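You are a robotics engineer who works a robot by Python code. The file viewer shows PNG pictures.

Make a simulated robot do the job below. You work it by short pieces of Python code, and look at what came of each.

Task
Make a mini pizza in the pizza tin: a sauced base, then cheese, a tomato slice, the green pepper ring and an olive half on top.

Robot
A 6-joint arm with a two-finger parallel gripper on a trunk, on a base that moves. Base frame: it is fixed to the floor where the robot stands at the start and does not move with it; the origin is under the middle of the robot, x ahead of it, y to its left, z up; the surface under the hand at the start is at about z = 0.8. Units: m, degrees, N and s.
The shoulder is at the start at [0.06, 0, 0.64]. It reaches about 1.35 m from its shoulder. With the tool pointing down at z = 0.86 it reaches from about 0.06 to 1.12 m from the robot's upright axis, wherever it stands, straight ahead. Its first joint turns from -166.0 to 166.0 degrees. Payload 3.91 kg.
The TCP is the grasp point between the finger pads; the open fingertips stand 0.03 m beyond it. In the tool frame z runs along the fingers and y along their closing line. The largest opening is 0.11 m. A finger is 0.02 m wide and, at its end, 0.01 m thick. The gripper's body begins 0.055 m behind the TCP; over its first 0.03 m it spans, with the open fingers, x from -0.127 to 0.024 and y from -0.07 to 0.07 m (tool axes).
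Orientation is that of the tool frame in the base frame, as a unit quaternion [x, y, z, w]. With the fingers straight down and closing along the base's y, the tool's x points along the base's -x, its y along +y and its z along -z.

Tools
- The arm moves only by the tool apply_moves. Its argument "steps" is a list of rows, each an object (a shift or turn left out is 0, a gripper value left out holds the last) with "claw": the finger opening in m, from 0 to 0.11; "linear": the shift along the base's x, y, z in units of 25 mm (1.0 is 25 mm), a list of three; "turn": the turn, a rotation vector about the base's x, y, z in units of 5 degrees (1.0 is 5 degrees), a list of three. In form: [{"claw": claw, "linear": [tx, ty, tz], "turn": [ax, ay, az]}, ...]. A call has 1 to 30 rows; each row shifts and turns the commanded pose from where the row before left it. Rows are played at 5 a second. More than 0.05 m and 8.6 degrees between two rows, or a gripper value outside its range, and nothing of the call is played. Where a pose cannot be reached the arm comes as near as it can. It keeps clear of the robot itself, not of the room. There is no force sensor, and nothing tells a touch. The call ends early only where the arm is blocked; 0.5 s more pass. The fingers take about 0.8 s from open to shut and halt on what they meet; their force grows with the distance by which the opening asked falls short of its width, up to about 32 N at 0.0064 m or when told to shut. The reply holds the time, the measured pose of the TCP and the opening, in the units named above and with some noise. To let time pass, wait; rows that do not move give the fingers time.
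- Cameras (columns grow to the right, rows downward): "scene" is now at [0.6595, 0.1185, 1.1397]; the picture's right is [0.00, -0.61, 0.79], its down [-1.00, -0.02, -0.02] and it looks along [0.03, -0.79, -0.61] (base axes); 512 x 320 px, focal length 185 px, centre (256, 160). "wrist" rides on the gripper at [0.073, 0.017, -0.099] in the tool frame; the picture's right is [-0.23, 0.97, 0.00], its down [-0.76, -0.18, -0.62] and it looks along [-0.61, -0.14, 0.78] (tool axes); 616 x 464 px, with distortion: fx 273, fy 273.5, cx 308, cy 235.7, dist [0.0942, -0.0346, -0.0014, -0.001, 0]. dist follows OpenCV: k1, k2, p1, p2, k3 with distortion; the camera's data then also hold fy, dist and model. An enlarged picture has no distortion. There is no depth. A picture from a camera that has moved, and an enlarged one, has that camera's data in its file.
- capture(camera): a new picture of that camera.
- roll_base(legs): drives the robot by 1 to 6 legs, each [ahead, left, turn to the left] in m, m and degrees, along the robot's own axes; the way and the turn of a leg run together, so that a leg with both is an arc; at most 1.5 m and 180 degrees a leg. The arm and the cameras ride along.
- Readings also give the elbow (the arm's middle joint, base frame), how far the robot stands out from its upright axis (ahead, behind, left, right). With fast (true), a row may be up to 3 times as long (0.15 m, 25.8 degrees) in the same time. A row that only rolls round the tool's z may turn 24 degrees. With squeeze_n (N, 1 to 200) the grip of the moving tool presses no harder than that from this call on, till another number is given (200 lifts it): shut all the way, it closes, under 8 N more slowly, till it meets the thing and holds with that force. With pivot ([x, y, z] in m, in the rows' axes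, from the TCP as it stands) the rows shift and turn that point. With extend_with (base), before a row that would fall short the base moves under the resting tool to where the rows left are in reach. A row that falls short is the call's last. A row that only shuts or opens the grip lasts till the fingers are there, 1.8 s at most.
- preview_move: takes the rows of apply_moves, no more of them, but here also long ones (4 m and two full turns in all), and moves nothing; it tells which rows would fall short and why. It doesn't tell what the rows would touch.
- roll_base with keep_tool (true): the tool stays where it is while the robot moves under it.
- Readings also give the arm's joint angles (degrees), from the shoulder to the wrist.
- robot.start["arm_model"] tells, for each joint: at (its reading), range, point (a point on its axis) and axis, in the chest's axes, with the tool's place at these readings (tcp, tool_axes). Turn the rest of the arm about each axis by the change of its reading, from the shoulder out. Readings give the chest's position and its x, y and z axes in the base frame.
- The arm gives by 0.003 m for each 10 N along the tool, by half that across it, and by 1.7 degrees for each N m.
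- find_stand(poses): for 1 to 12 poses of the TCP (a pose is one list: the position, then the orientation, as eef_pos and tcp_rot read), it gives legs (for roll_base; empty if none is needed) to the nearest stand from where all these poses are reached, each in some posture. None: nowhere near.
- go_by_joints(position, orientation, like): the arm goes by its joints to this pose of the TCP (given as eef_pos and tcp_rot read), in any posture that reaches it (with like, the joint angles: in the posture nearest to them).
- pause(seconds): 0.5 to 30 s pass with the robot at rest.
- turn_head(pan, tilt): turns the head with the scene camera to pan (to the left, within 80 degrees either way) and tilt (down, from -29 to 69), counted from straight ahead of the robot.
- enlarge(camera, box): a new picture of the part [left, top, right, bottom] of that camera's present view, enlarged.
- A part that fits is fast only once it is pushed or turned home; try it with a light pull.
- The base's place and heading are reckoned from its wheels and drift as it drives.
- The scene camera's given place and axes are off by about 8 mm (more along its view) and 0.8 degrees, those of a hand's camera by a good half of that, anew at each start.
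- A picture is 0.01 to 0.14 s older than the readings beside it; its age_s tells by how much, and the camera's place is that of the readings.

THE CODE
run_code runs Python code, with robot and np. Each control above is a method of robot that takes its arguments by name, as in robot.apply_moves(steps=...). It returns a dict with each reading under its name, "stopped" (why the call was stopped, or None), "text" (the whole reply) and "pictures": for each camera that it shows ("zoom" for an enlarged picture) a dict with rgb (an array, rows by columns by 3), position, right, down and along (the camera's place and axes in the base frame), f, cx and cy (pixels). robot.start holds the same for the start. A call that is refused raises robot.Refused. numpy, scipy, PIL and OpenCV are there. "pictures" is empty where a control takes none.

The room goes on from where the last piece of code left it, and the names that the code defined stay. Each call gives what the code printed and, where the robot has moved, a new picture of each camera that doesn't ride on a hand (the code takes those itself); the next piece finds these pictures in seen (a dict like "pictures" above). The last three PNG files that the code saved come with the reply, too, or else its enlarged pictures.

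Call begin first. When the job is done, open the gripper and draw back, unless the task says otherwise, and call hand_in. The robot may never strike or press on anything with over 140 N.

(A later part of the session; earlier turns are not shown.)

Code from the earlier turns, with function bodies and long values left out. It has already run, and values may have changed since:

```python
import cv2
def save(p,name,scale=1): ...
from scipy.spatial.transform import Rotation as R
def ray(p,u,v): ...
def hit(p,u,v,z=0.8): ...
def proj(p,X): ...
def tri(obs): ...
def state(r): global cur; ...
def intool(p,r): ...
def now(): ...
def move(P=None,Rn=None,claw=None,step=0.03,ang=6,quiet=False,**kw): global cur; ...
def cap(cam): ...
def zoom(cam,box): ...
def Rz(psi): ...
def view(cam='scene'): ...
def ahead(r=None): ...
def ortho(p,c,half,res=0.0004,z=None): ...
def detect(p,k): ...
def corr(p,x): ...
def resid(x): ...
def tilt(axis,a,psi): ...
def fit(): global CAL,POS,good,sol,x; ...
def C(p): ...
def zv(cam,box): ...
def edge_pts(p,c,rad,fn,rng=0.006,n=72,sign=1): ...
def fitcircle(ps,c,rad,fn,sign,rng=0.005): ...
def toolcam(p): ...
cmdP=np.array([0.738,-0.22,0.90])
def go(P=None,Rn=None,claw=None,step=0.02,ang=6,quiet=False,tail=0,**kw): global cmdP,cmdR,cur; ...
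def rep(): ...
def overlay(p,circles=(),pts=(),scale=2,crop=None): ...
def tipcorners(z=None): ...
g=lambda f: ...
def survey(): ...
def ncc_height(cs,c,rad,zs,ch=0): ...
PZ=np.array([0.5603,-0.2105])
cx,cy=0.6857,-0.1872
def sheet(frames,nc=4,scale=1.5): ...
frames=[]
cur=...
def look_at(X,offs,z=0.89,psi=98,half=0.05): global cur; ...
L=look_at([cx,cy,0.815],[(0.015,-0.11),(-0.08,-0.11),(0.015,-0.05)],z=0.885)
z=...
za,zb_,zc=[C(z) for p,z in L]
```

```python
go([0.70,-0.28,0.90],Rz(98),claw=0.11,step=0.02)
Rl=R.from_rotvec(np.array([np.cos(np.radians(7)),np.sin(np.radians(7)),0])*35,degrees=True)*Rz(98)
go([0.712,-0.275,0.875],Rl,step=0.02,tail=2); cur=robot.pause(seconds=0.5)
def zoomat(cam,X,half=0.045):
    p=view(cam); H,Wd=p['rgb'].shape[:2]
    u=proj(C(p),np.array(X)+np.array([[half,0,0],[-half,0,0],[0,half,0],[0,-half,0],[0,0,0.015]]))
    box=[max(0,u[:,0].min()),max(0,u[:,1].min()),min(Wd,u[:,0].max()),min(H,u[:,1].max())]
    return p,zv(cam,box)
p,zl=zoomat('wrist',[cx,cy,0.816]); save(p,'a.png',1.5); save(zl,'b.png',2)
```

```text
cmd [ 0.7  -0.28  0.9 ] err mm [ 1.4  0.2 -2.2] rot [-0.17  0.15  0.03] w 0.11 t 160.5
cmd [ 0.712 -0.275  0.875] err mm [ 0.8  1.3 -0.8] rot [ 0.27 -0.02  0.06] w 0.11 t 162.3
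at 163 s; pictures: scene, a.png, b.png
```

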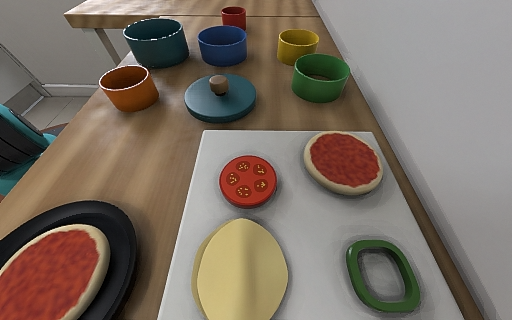

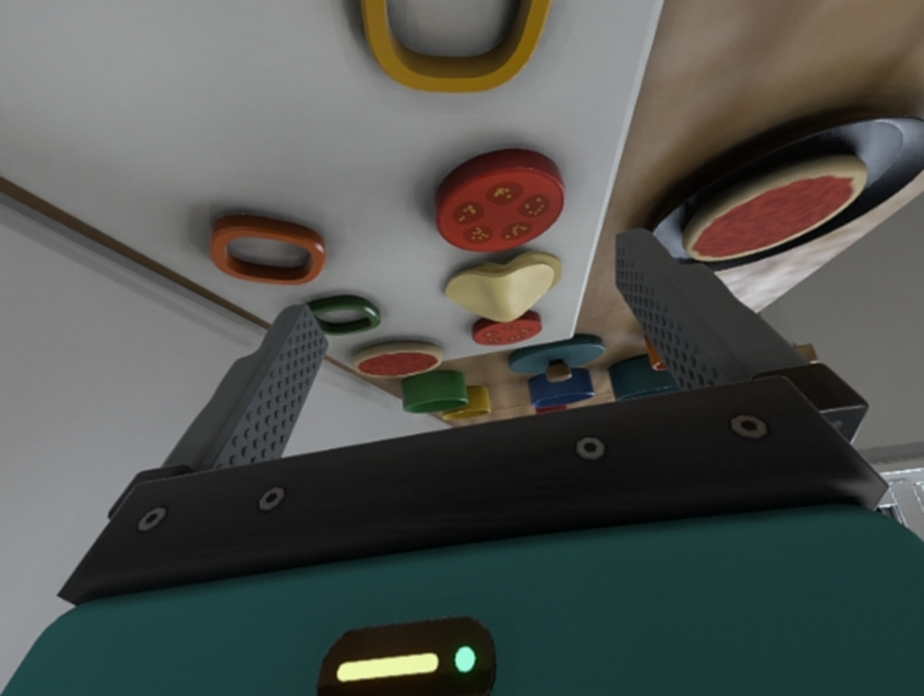

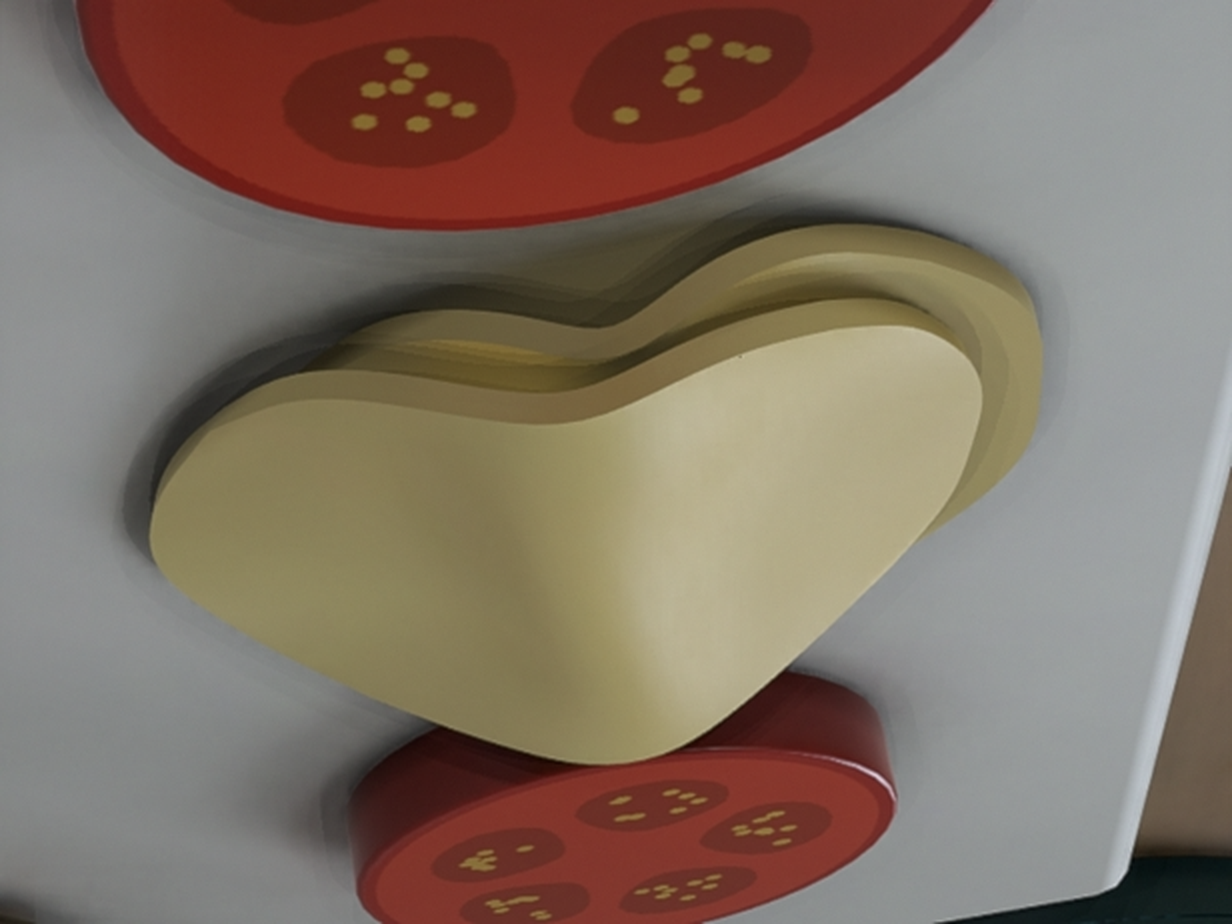

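```python
go([0.70,-0.26,0.90],Rz(96.7),step=0.02)
cx,cy=0.6893,-0.1891
go([cx,cy,0.885],claw=0.067,step=0.02)
go([cx,cy,0.858],step=0.008,tail=1)
go([cx,cy,0.849],step=0.004,tail=1)
go([cx,cy,0.8452],step=0.002,tail=2)
def wz(): return zv('wrist',[230,130,410,290])['rgb']
frames=[wz()]
for w in [0.061,0.056,0.052]:
    cur=robot.apply_moves(steps=[{"claw":w},{"claw":w}]); rep(); frames.append(wz())
save(sheet(frames,2,1.0),'a.png')
```

```text
cmd [ 0.7  -0.26  0.9 ] err mm [ 1.3 -1.4 -0.6] rot [-0.01  0.16  0.36] w 0.11 t 164.9
cmd [ 0.6893 -0.1891  0.885 ] err mm [ 2.6 -1.2 -2.3] rot [-0.16 -0.01  0.11] w 0.0911 t 166.3
cmd [ 0.6893 -0.1891  0.858 ] err mm [ 1.6 -0.6 -1.3] rot [-0.09  0.08  0.11] w 0.0681 t 167.9
cmd [ 0.6893 -0.1891  0.849 ] err mm [ 0.7 -0.5 -0.4] rot [ 0.07  0.25 -0.05] w 0.0681 t 168.9
cmd [ 0.6893 -0.1891  0.8452] err mm [ 0.8  0.2 -1.2] rot [ 0.14  0.33 -0.05] w 0.0681 t 169.7
cmd [ 0.6893 -0.1891  0.8452] err mm [-0.4 -0.8 -1.7] rot [ 0.26 -0.23  0.03] w 0.0611 t 170.5
cmd [ 0.6893 -0.1891  0.8452] err mm [ 1.6  0.9 -0.5] rot [-0.24 -0.1  -0.05] w 0.054 t 171.1
cmd [ 0.6893 -0.1891  0.8452] err mm [ 0.8  0.6 -0.2] rot [-0.   -0.   -0.05] w 0.0523 t 172.0
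at 172 s; pictures: scene, a.png
```

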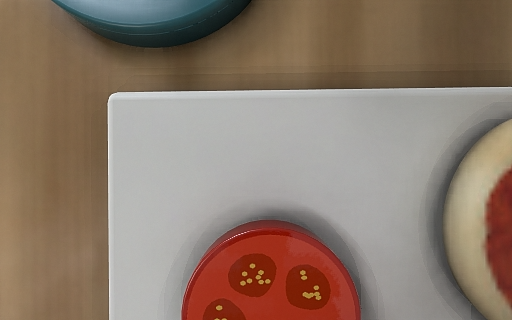

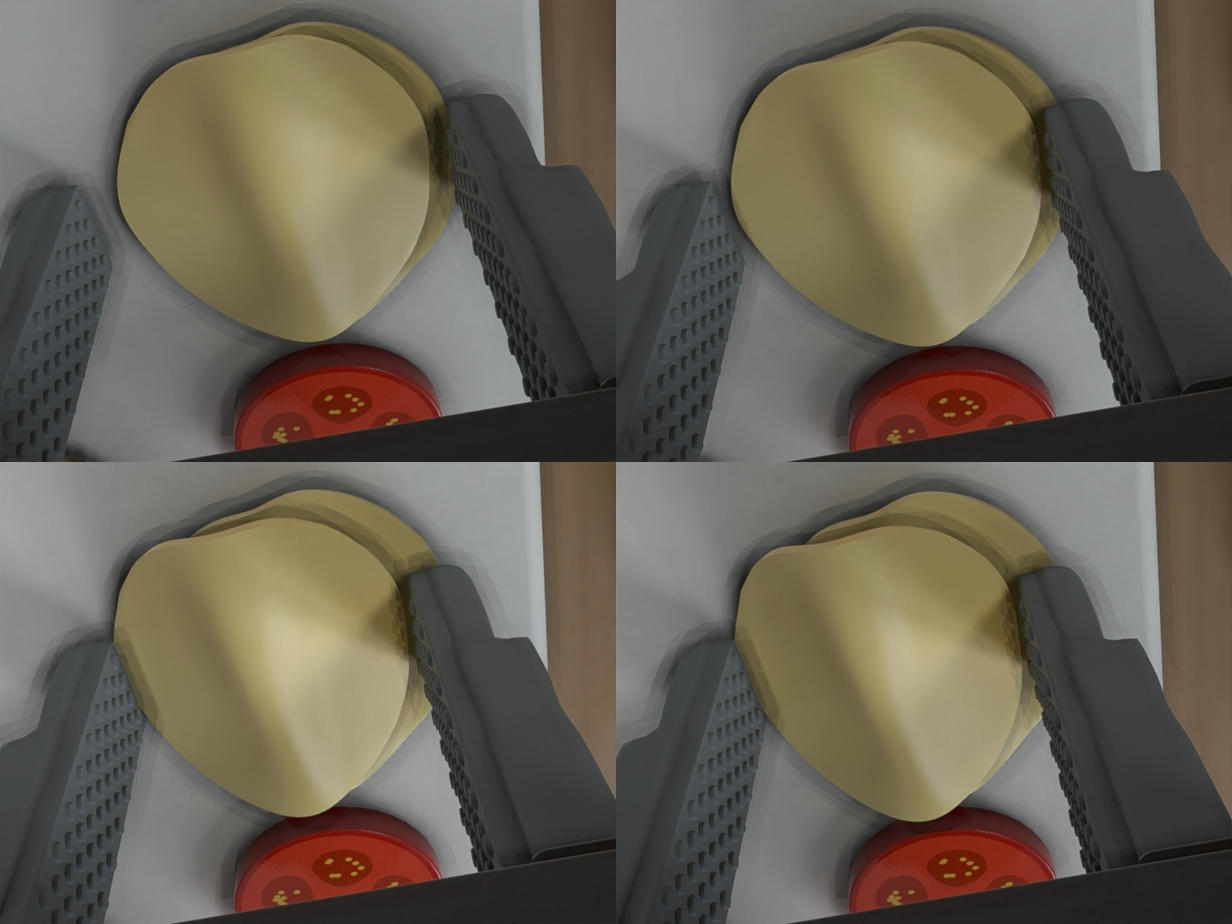

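```python
frames=[]
for w in [0.048,0.044]:
    cur=robot.apply_moves(steps=[{"claw":w}]*3); rep(); frames.append(wz())
go([cx,cy,0.850],step=0.002,tail=1); frames.append(wz())
go([cx,cy,0.860],step=0.003,tail=2); frames.append(wz())
save(sheet(frames,2,1.0),'a.png')
```

```text
cmd [ 0.6893 -0.1891  0.8452] err mm [ 1.1 -1.4 -0.2] rot [ 0.09 -0.08  0.03] w 0.0483 t 173.7
cmd [ 0.6893 -0.1891  0.8452] err mm [1.4 0.4 0.8] rot [ 0.15  0.17 -0.05] w 0.044 t 179.3
cmd [ 0.6893 -0.1891  0.85  ] err mm [ 0.9  1.  -0.2] rot [ 0.15  0.17 -0.05] w 0.044 t 180.6
cmd [ 0.6893 -0.1891  0.86  ] err mm [ 0.1 -1.2 -1.8] rot [ 0.15  0.17 -0.05] w 0.044 t 181.8
at 182 s; pictures: scene, a.png
```

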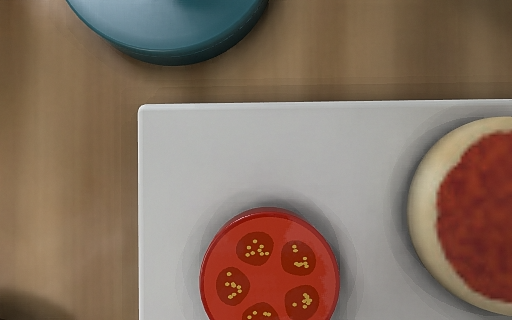

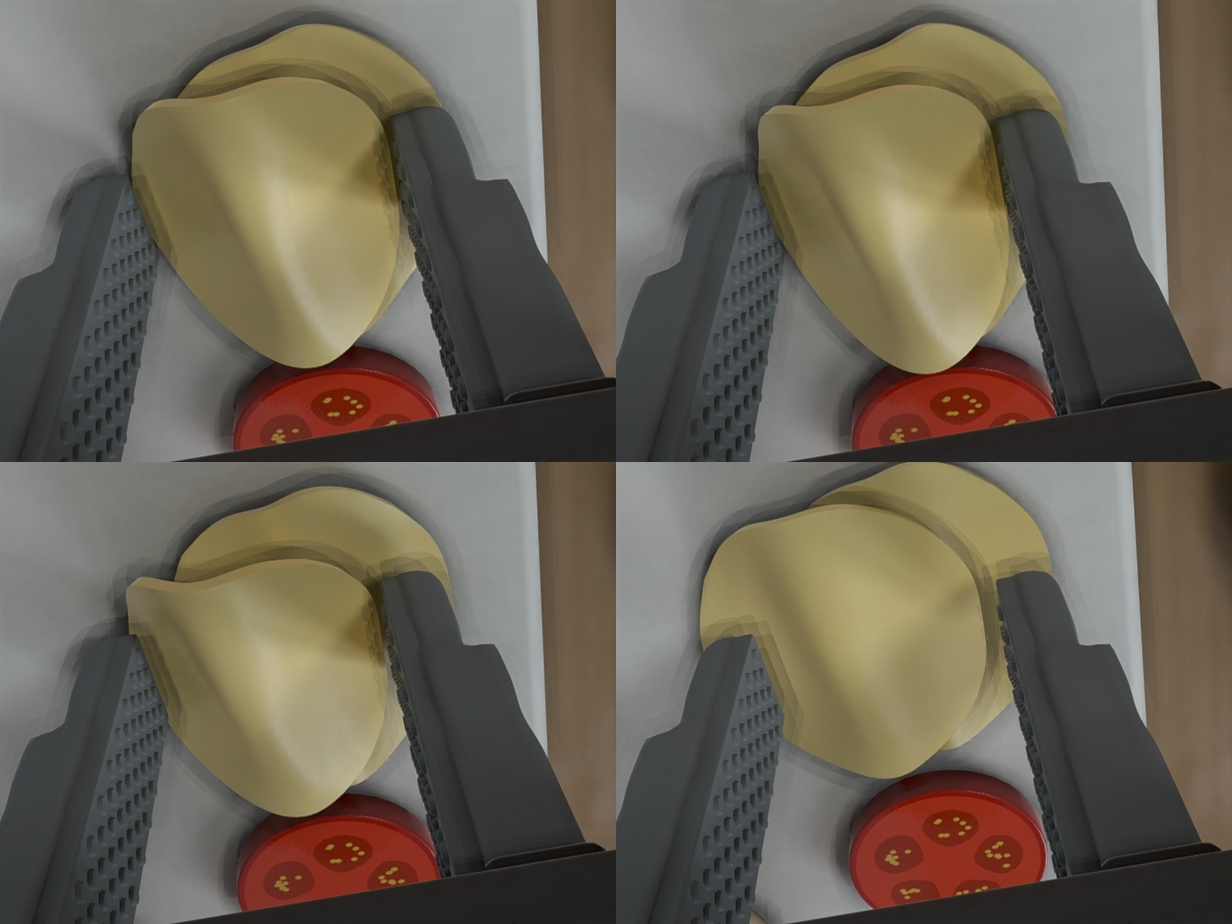

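```python
go([cx,cy,0.885],step=0.008,claw=0.075)
L=look_at([cx+0.003,cy,0.815],[(0.015,-0.11),(-0.06,-0.11),(0.02,-0.065)],z=0.885)
for (p,z),n in zip(L,'abc'): save(z,n+'.png',2)
```

```text
cmd [ 0.6893 -0.1891  0.885 ] err mm [ 0.8  0.  -1.2] rot [ 0.16  0.01 -0.05] w 0.0751 t 183.0
at 189 s; pictures: scene, a.png, b.png, c.png
```

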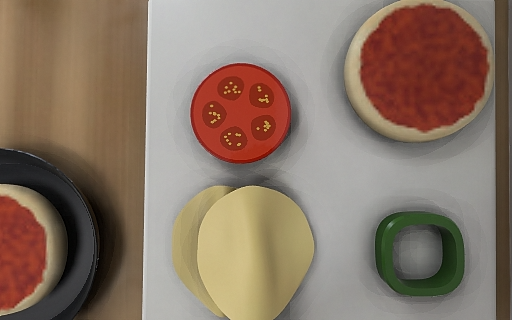

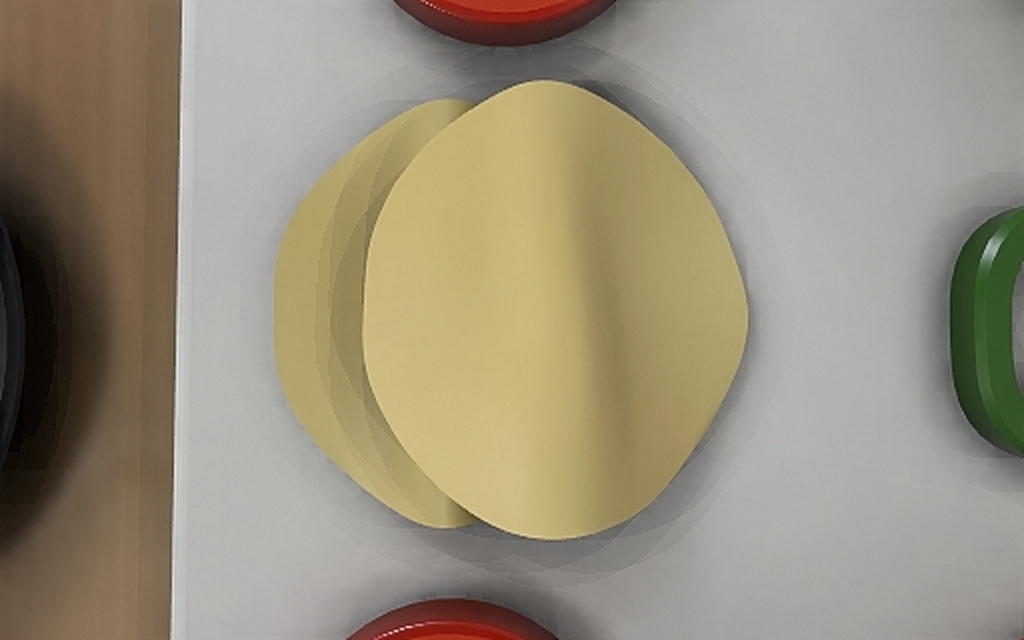

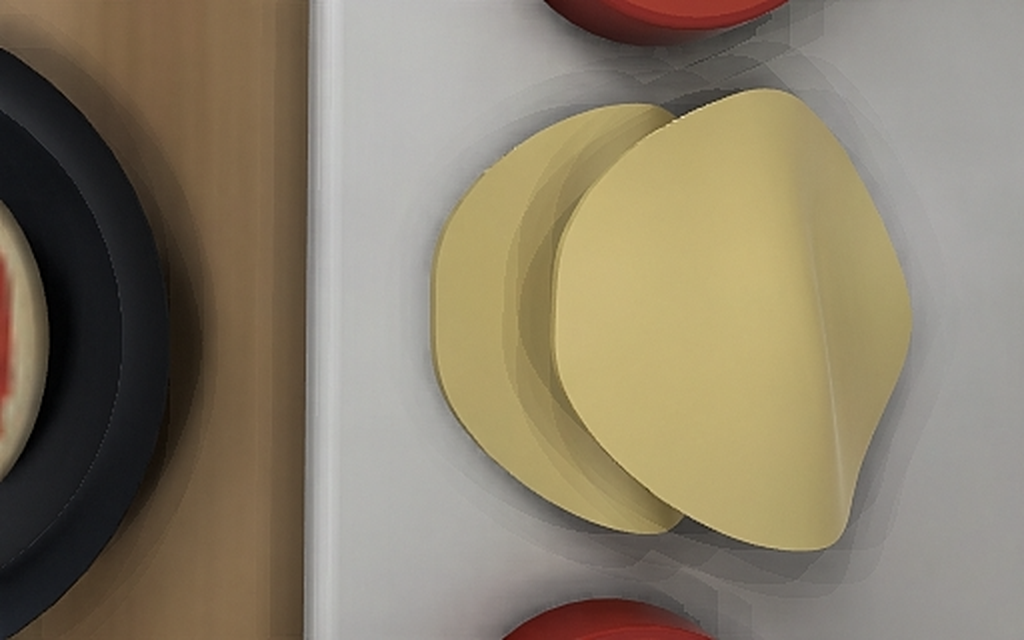

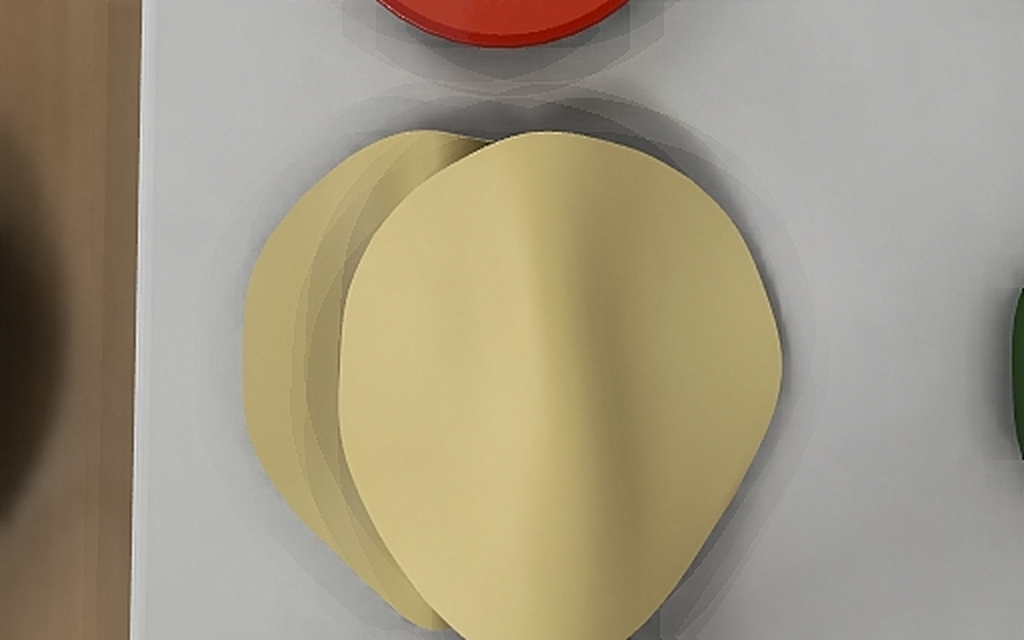

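```python
za,zb_,zc=[C(z) for p,z in L]
nn=np.array([np.cos(np.radians(8)),np.sin(np.radians(8)),0]); tt=np.array([-nn[1],nn[0],0])
for nm,ob in {'ridge +y':[(za,545,80),(zb_,765,89)],'ridge -y':[(za,553,539),(zb_,815,550)],'top far':[(za,748,316),(zc,782,368),(zb_,912,322)],'top near':[(za,363,320),(zb_,556,320)],'low near':[(za,274,310),(zb_,435,310)],'low ridge+':[(za,450,99),(zb_,640,103)],'low ridge-':[(za,445,528),(zb_,645,534)]}.items():
    X,r_=tri([(p,u/2,v/2) for p,u,v in ob]); print(nm,X,r_,'n,t',round(X@nn,4),round(X@tt,4))
```

```text
ridge +y [ 0.6919 -0.1557  0.8255] [0.0001 0.0001] n,t 0.6635 -0.2504
ridge -y [ 0.7006 -0.2164  0.831 ] [0.0001 0.0001] n,t 0.6637 -0.3118
top far [ 0.7283 -0.1841  0.8152] [0.0005 0.0002 0.0004] n,t 0.6955 -0.2836
top near [ 0.6704 -0.1918  0.8206] [0.0003 0.0003] n,t 0.6372 -0.2832
low near [ 0.6553 -0.1925  0.8147] [0. 0.] n,t 0.6221 -0.2819
low ridge+ [ 0.6787 -0.1582  0.8204] [0. 0.] n,t 0.65 -0.2511
low ridge- [ 0.6864 -0.2203  0.8214] [0.0001 0.0001] n,t 0.6491 -0.3137
at 189 s; pictures: none, as the robot has not moved
```

```python
Rc=R.from_rotvec(tt*3,degrees=True)*Rz(98)
def byfar(nf,w,z,t=-0.282): return nn*nf+tt*t+np.array([0,0,z])-Rc.apply([0,-w/2,0.031])
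go(byfar(0.700,0.067,0.85),Rc,claw=0.067,step=0.02,squeeze_n=12)
go(byfar(0.700,0.067,0.826),step=0.008,tail=1)
go(byfar(0.700,0.067,0.816),step=0.004,tail=1)
go(byfar(0.700,0.067,0.8120),step=0.002,tail=2)
frames=[wz()]
for nf,w in [(0.6955,0.058),(0.694,0.050),(0.693,0.043)]:
    go(byfar(nf,w,0.8118),claw=w,tail=2); frames.append(wz())
save(sheet(frames,2,1.0),'a.png')
```

```text
cmd [ 0.7009 -0.1863  0.8827] err mm [ 0.2 -0.2 -0.5] rot [-0.04  0.17  0.11] w 0.0671 t 190.5
cmd [ 0.7009 -0.1863  0.8587] err mm [ 1.4  0.2 -0.3] rot [0.04 0.09 0.11] w 0.0671 t 191.5
cmd [ 0.7009 -0.1863  0.8487] err mm [ 0.2 -0.8 -1.6] rot [0.04 0.09 0.11] w 0.0671 t 192.6
cmd [ 0.7009 -0.1863  0.8447] err mm [ 1.5 -0.1 -0.9] rot [ 0.21 -0.06  0.02] w 0.0673 t 193.4
cmd [ 0.7009 -0.1863  0.8443] err mm [ 1.3 -0.4 -0.8] rot [ 0.22 -0.06  0.11] w 0.0583 t 195.0
cmd [ 0.7034 -0.1859  0.8441] err mm [ 0.4 -1.1 -0.2] rot [-0.11 -0.08  0.12] w 0.0492 t 196.0
cmd [ 0.7058 -0.1856  0.8439] err mm [-0.1 -2.4 -0.4] rot [ 0.06 -0.07  0.11] w 0.0413 t 197.5
at 198 s; pictures: scene, a.png
```

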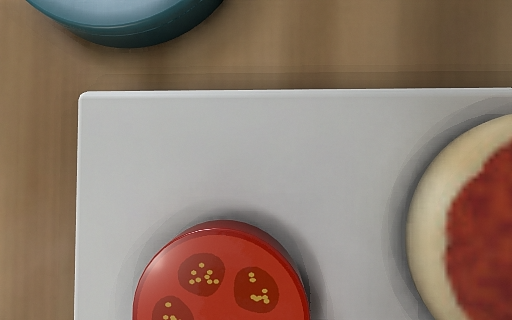

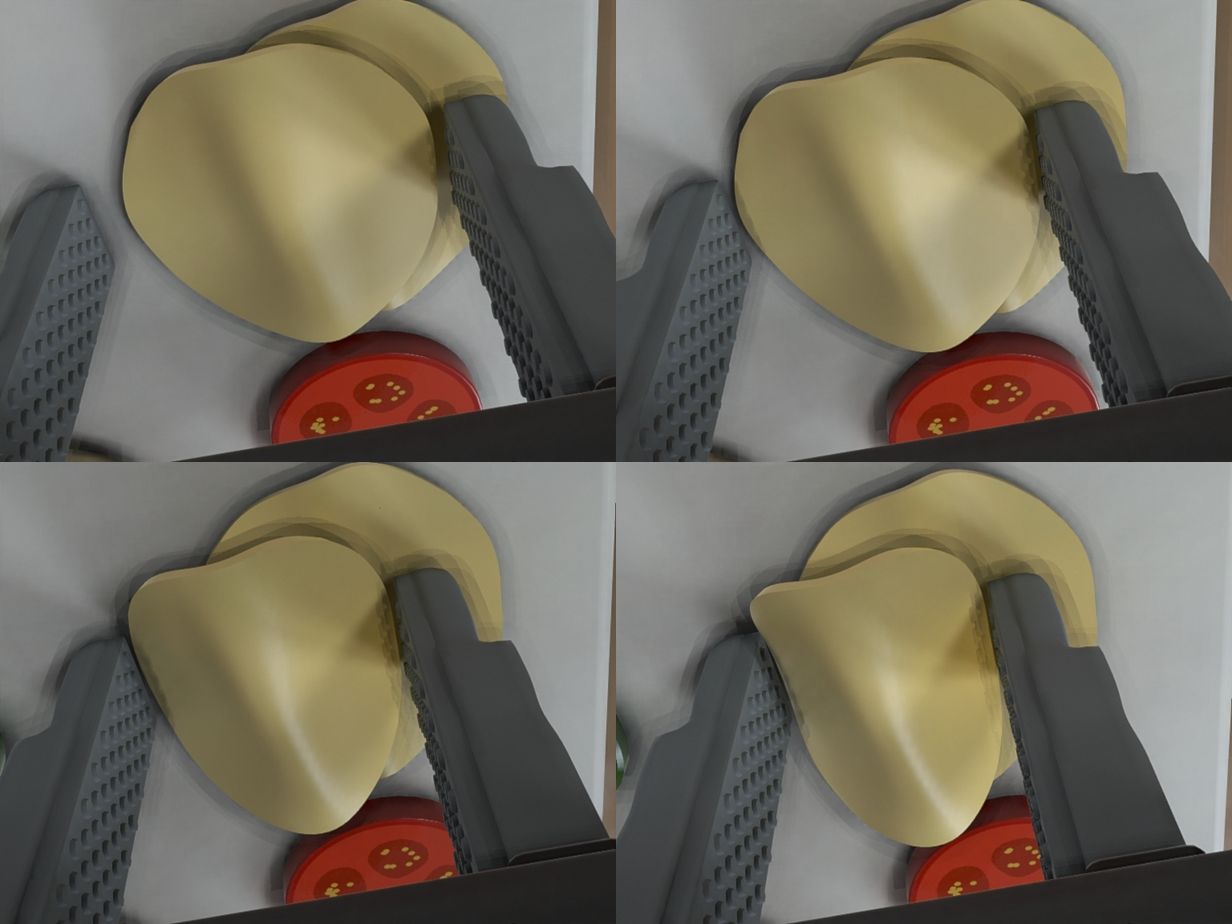

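```python
frames=[]
go(byfar(0.693,0.033,0.8122),claw=0.033,tail=2); frames.append(wz())
P0=cmdP.copy()
for dz in(0.004,0.010,0.022):
    go(P0+[0,0,dz],step=0.003,tail=1); frames.append(wz())
save(sheet(frames,2,1.0),'a.png')
```

```text
cmd [ 0.7108 -0.1849  0.844 ] err mm [ 0.6 -1.  -1.1] rot [0.12 0.18 0.11] w 0.0324 t 198.4
cmd [ 0.7108 -0.1849  0.848 ] err mm [ 0.1 -0.3 -1.5] rot [0.12 0.18 0.11] w 0.0327 t 199.1
cmd [ 0.7108 -0.1849  0.854 ] err mm [ 2.1 -1.2 -1.6] rot [0.12 0.18 0.11] w 0.032 t 199.8
cmd [ 0.7108 -0.1849  0.866 ] err mm [-0.2 -0.7 -2.4] rot [0.12 0.18 0.11] w 0.032 t 201.1
at 201 s; pictures: scene, a.png
```

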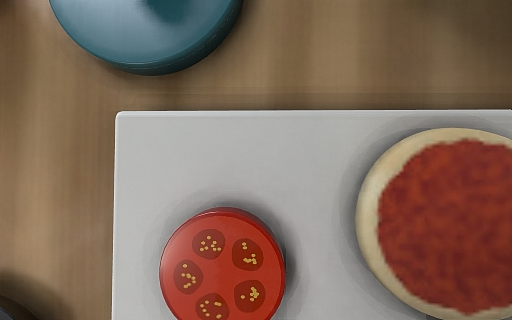

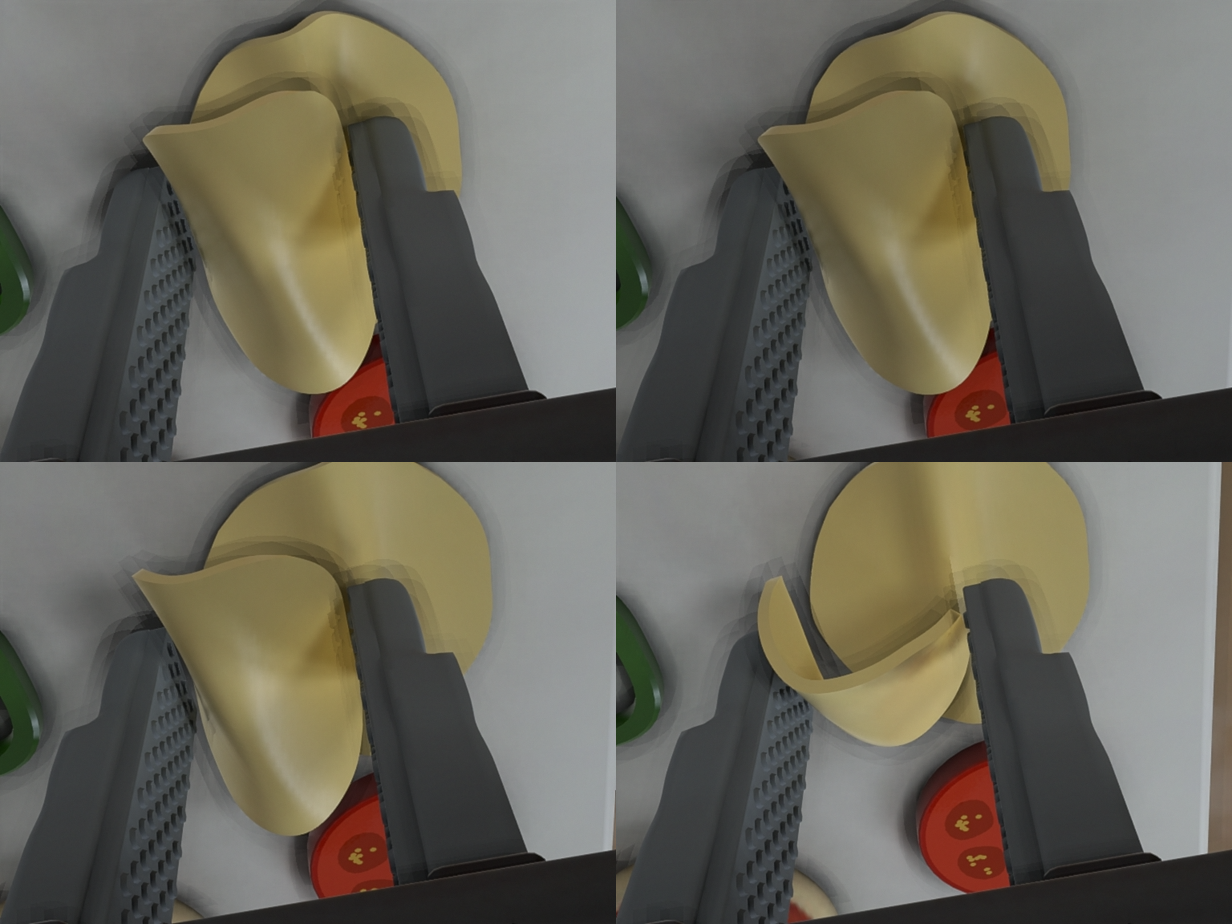

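```python
cur=robot.pause(seconds=0.5); rep()
z=zv('wrist',[220,90,420,310]); save(z,'a.png',2)
pw=view('wrist'); save(overlay(pw,[],tipcorners()+tipcorners(0.8123),scale=3.5,crop=(180,80,460,320)),'b.png')
```

```text
cmd [ 0.7108 -0.1849  0.866 ] err mm [-0.2 -0.7 -2.5] rot [0.12 0.18 0.11] w 0.032 t 201.6
at 202 s; pictures: scene, a.png, b.png
```

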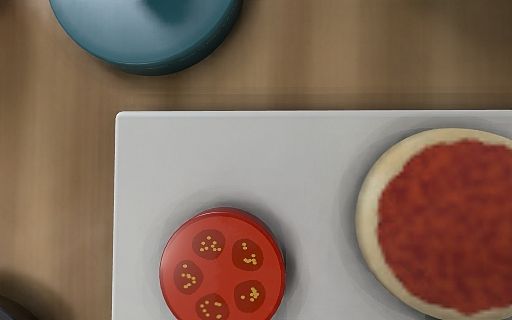

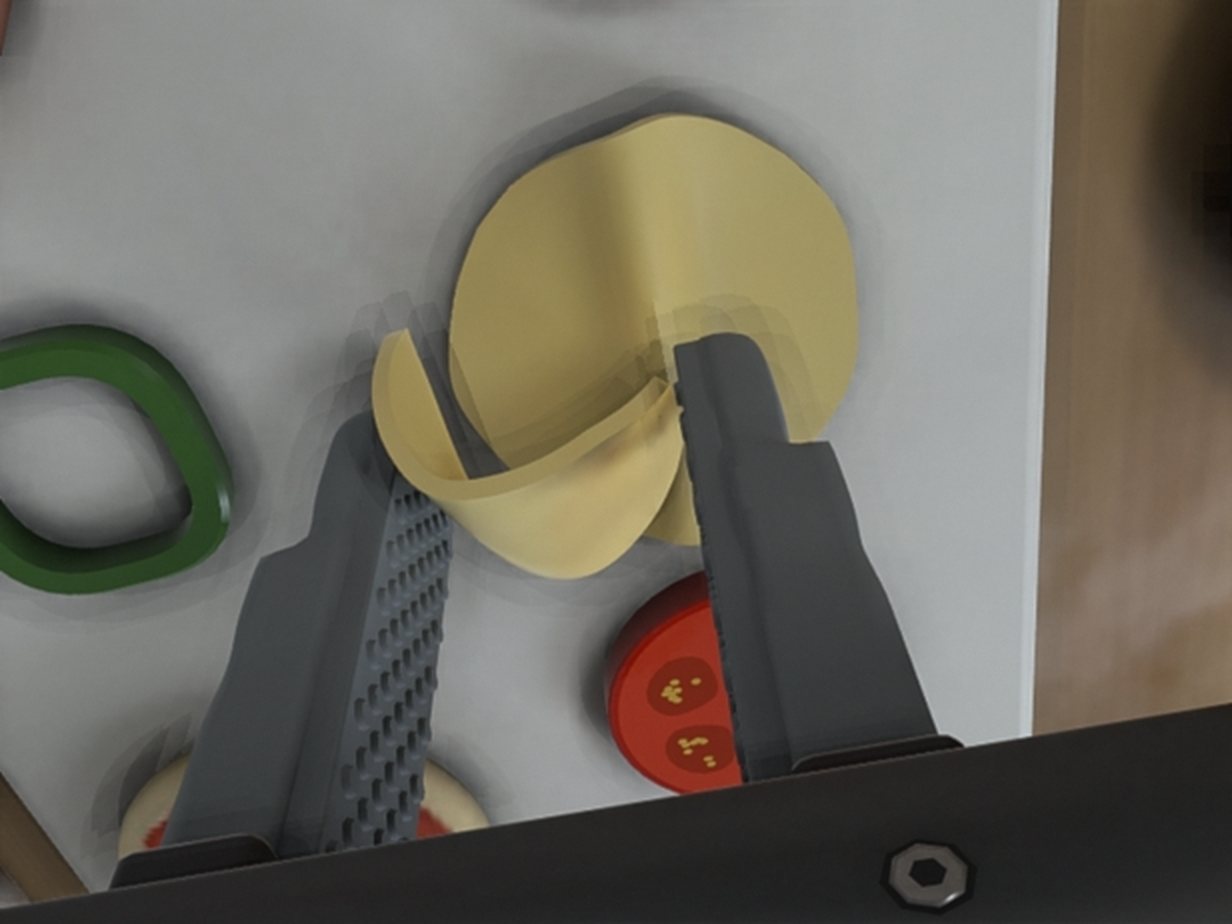

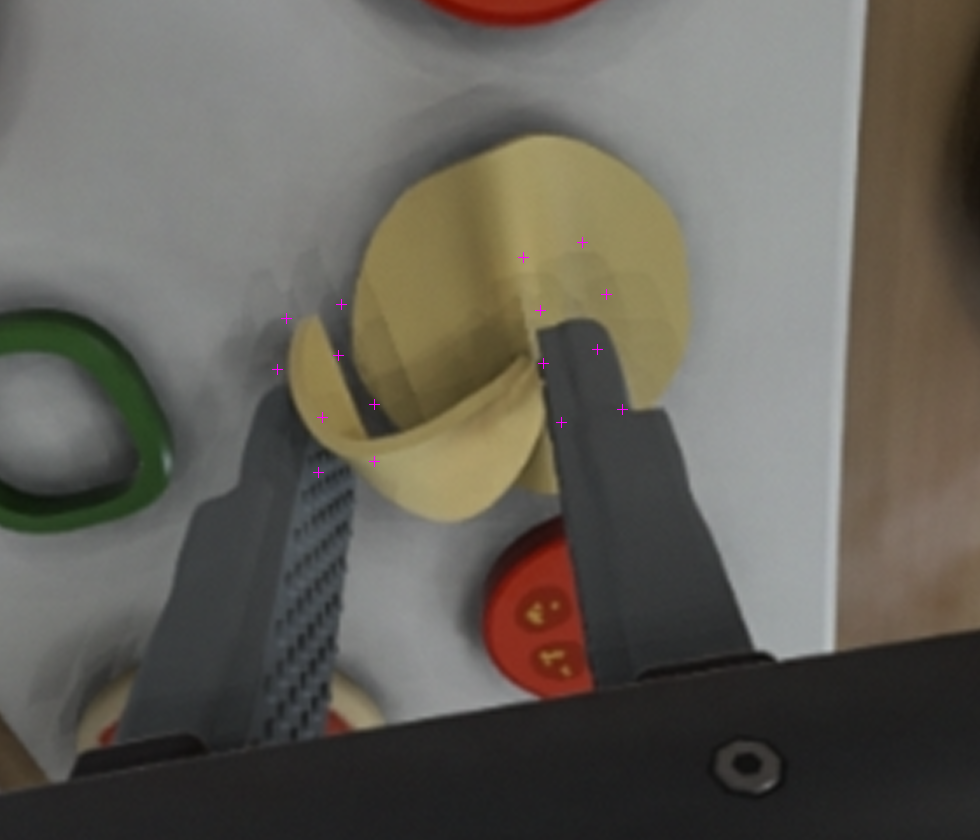

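```python
frames=[]
for nf,t,z in[(0.697,-0.286,0.8275),(0.702,-0.288,0.8225),(0.707,-0.289,0.8185),(0.711,-0.289,0.8155)]:
    go(byfar(nf,0.032,z,t),step=0.002,tail=1); frames.append(wz())
save(sheet(frames,2,1.0),'a.png')
```

```text
cmd [ 0.7158 -0.1882  0.8593] err mm [ 0.6 -0.2 -1.1] rot [0.21 0.1  0.11] w 0.032 t 202.9
cmd [ 0.721  -0.1895  0.8543] err mm [ 0.3  0.1 -1.6] rot [0.12 0.18 0.11] w 0.032 t 204.2
cmd [ 0.7261 -0.1898  0.8503] err mm [ 0.7 -0.3 -1.1] rot [0.21 0.1  0.11] w 0.032 t 205.2
cmd [ 0.7301 -0.1892  0.8473] err mm [ 0.7 -0.7 -0.3] rot [0.21 0.1  0.11] w 0.032 t 206.2
at 206 s; pictures: scene, a.png
```

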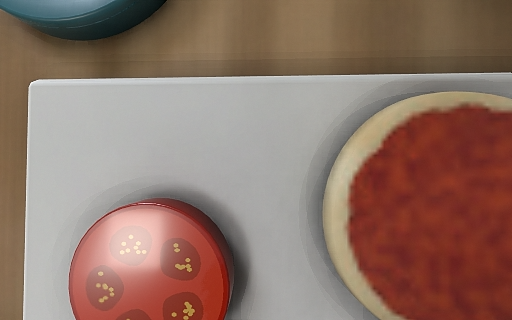

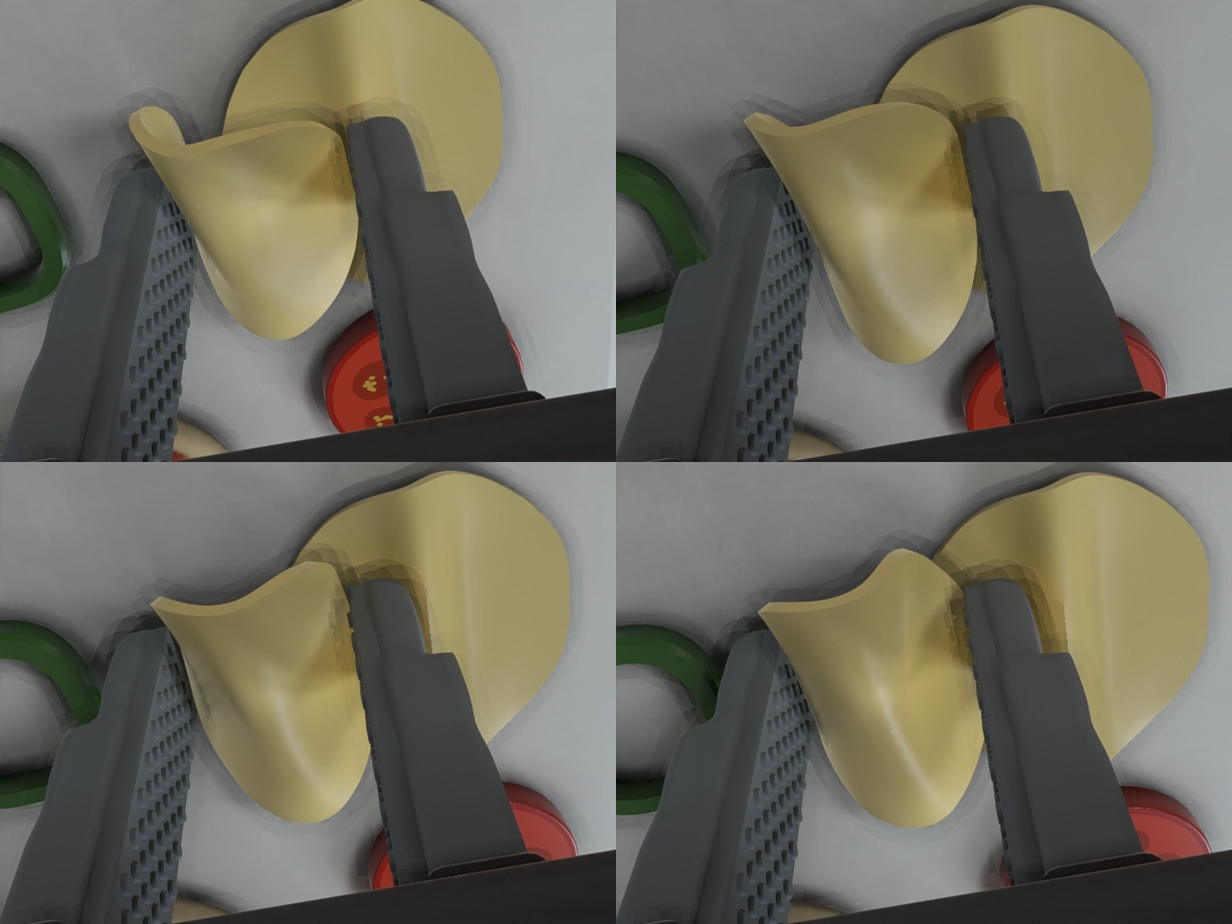

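```python
frames=[]
for nf,w,z in[(0.710,0.024,0.8148),(0.709,0.017,0.8142),(0.708,0.011,0.814)]:
    go(byfar(nf,w,z,-0.288),claw=w,tail=2); frames.append(wz())
P0=cmdP.copy()
for dz in(0.005,0.012,0.022):
    go(P0+[0,0,dz],step=0.003,tail=1); frames.append(wz())
save(sheet(frames,3,0.85),'a.png')
```

```text
cmd [ 0.7329 -0.1878  0.8464] err mm [ 0.9 -1.1  0.2] rot [0.19 0.26 0.02] w 0.0243 t 206.9
cmd [ 0.7354 -0.1875  0.8456] err mm [-0.9  0.7  0.1] rot [-0.2  -0.01 -0.04] w 0.0163 t 207.8
cmd [ 0.7374 -0.1872  0.8452] err mm [ 0.3 -1.1  0.3] rot [-0.3   0.39  0.12] w 0.0112 t 208.5
cmd [ 0.7374 -0.1872  0.8502] err mm [ 0.8 -2.3 -2. ] rot [-0.22  0.32 -0.04] w 0.0107 t 209.3
cmd [ 0.7374 -0.1872  0.8572] err mm [ 2.3 -1.2 -0.6] rot [-0.22  0.32 -0.04] w 0.0107 t 210.5
cmd [ 0.7374 -0.1872  0.8672] err mm [ 1.   0.  -0.1] rot [-0.22  0.32 -0.04] w 0.0107 t 211.9
at 212 s; pictures: scene, a.png
```

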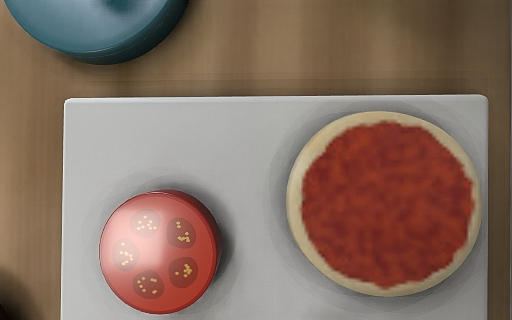

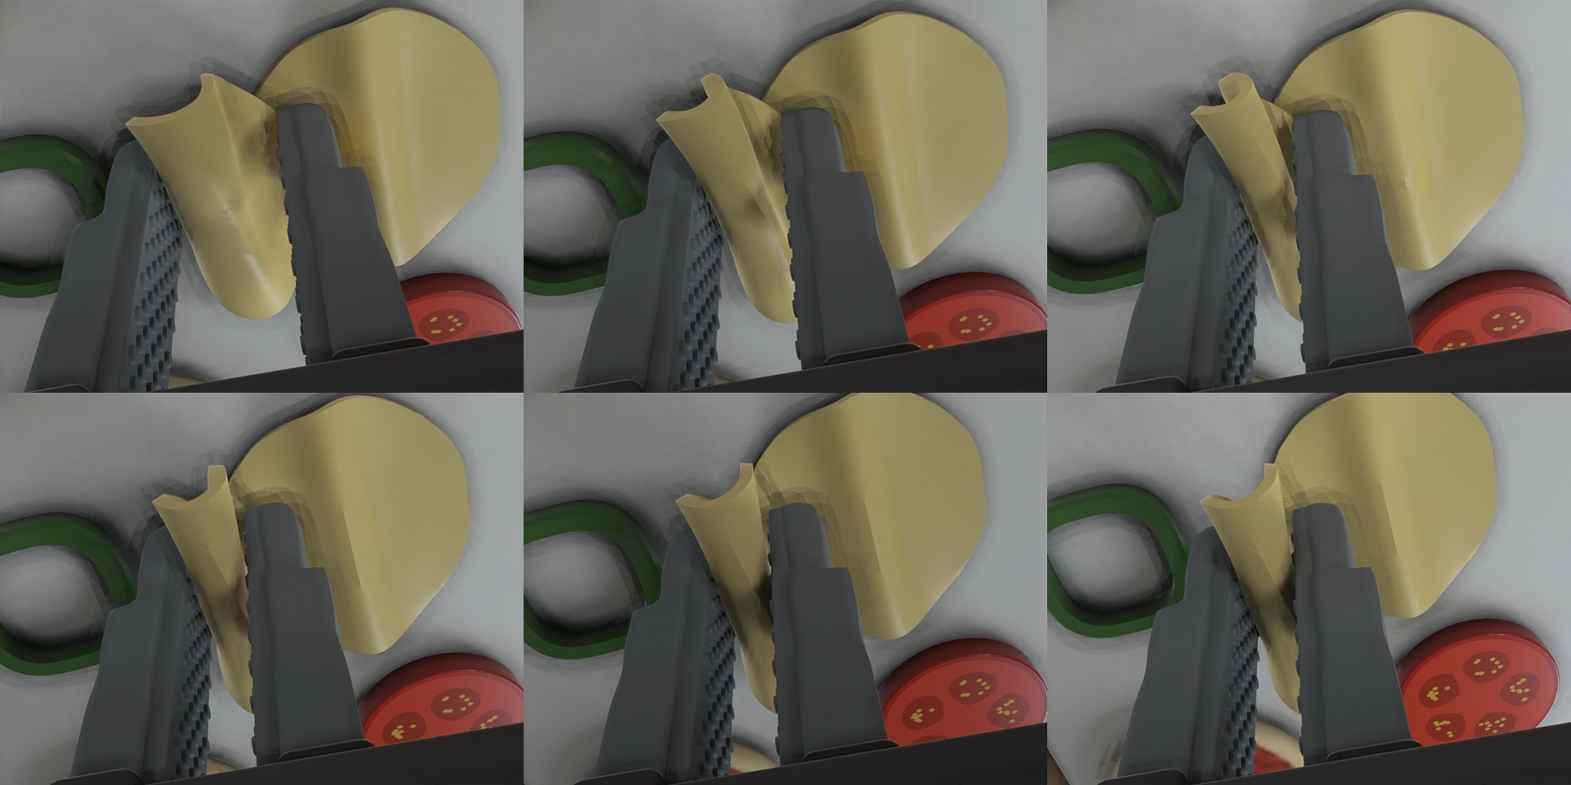

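```python
go(cmdP+[0,0,0.022],step=0.006)
go([PZ[0],PZ[1],0.888],Rz(98),step=0.012,tail=1)
cur=robot.turn_head(pan=0,tilt=24); print(cur['head pan, tilt'],cur['stopped'])
ps=view('scene'); save(zv('scene',[160,140,352,320]),'a.png',2); save(wz(),'b.png',1.5)
```

```text
cmd [ 0.7374 -0.1872  0.8892] err mm [ 1.6 -0.1 -0.6] rot [-0.22  0.32 -0.04] w 0.0107 t 213.0
cmd [ 0.5603 -0.2105  0.888 ] err mm [ 0.5 -1.4 -2.3] rot [0.16 0.01 0.19] w 0.0107 t 216.5
[0.1, 23.9] None
at 218 s; pictures: scene, a.png, b.png
```

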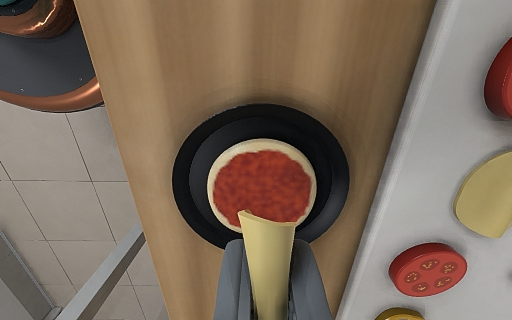

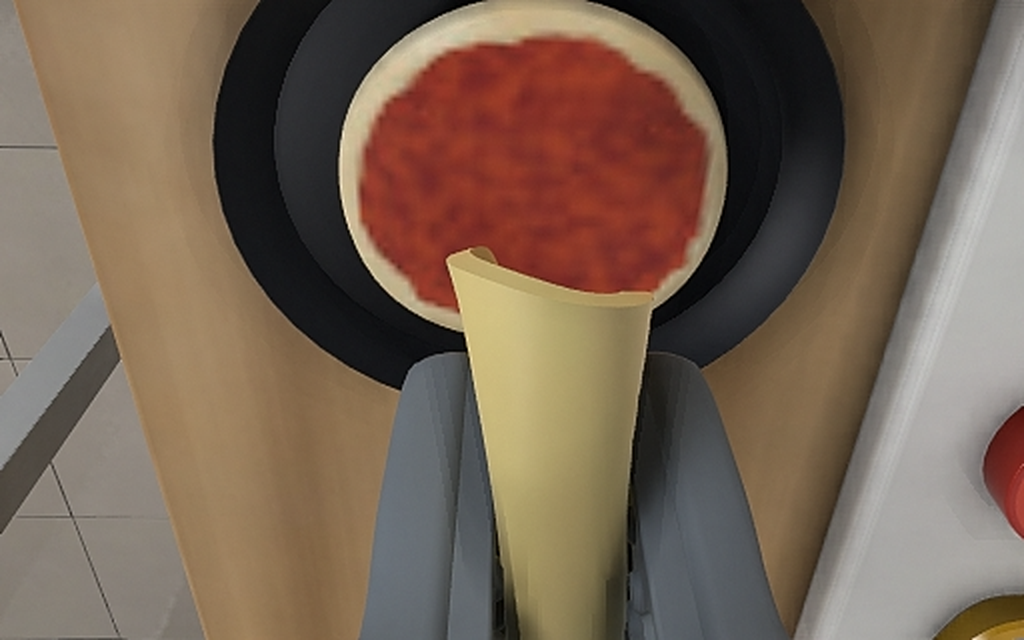

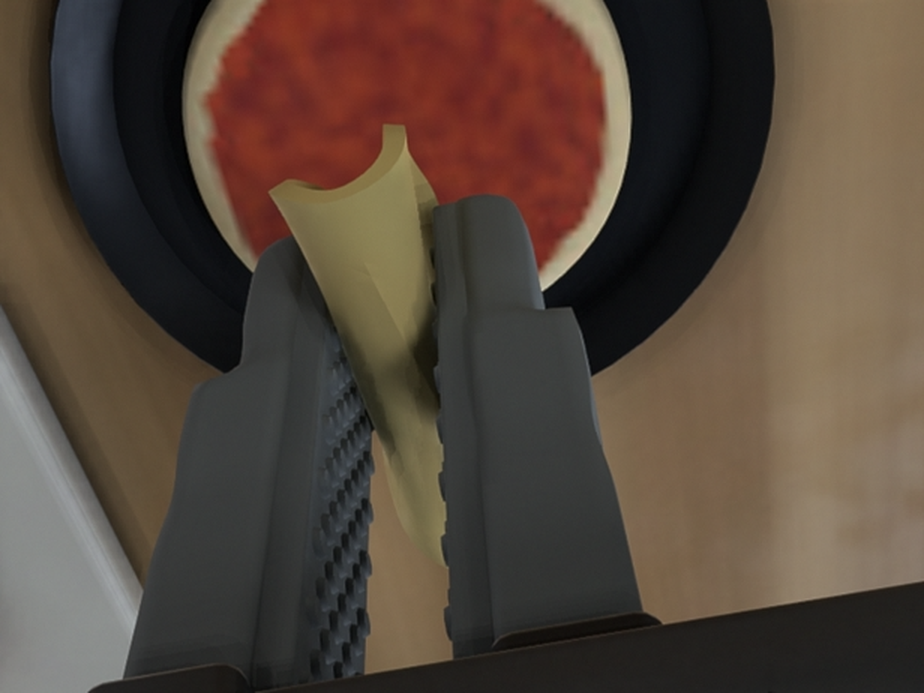

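```python
zs_=zv('scene',[160,140,352,320]); zw_=zv('wrist',[230,130,410,290])
X,r_=tri([(C(zs_),560/2,305/2),(C(zw_),432/1.5,560/1.5)]); print('+y end',X-np.array(cur['eef_pos']),r_)
print('-y end',hit(C(zw_),335/1.5,200/1.5,X[2])-np.array(cur['eef_pos']))
def hz(): return zv('scene',[146,150,376,320])['rgb']
PZ3=np.array([PZ[0],PZ[1],0.0]); ZS=0.814+0.031
frames=[]
for dn,h in[(-0.008,0.018),(-0.005,0.011),(-0.001,0.007),(0.003,0.0035)]:
    go(PZ3+nn*dn+[0,0,ZS+h],step=0.004,tail=1); a,b=wz(),hz(); frames+=[a,cv2.resize(b,(616,462))]
save(sheet(frames,4,0.7),'a.png')
```

```text
+y end [-0.0022  0.0319 -0.012 ] [0.0023 0.0023]
-y end [ 0.0059 -0.0204 -0.012 ]
cmd [ 0.5524 -0.2116  0.863 ] err mm [ 1.6 -2.3 -3. ] rot [0.15 0.17 0.19] w 0.0107 t 219.9
cmd [ 0.5553 -0.2112  0.856 ] err mm [ 0.7 -2.  -1.2] rot [0.15 0.17 0.19] w 0.0107 t 220.7
cmd [ 0.5593 -0.2106  0.852 ] err mm [ 0.8 -1.7 -1.3] rot [-0.01  0.16  0.19] w 0.0107 t 221.6
cmd [ 0.5633 -0.2101  0.8485] err mm [ 1.  -2.3 -2.7] rot [0.15 0.17 0.19] w 0.0107 t 222.3
at 222 s; pictures: scene, a.png
```

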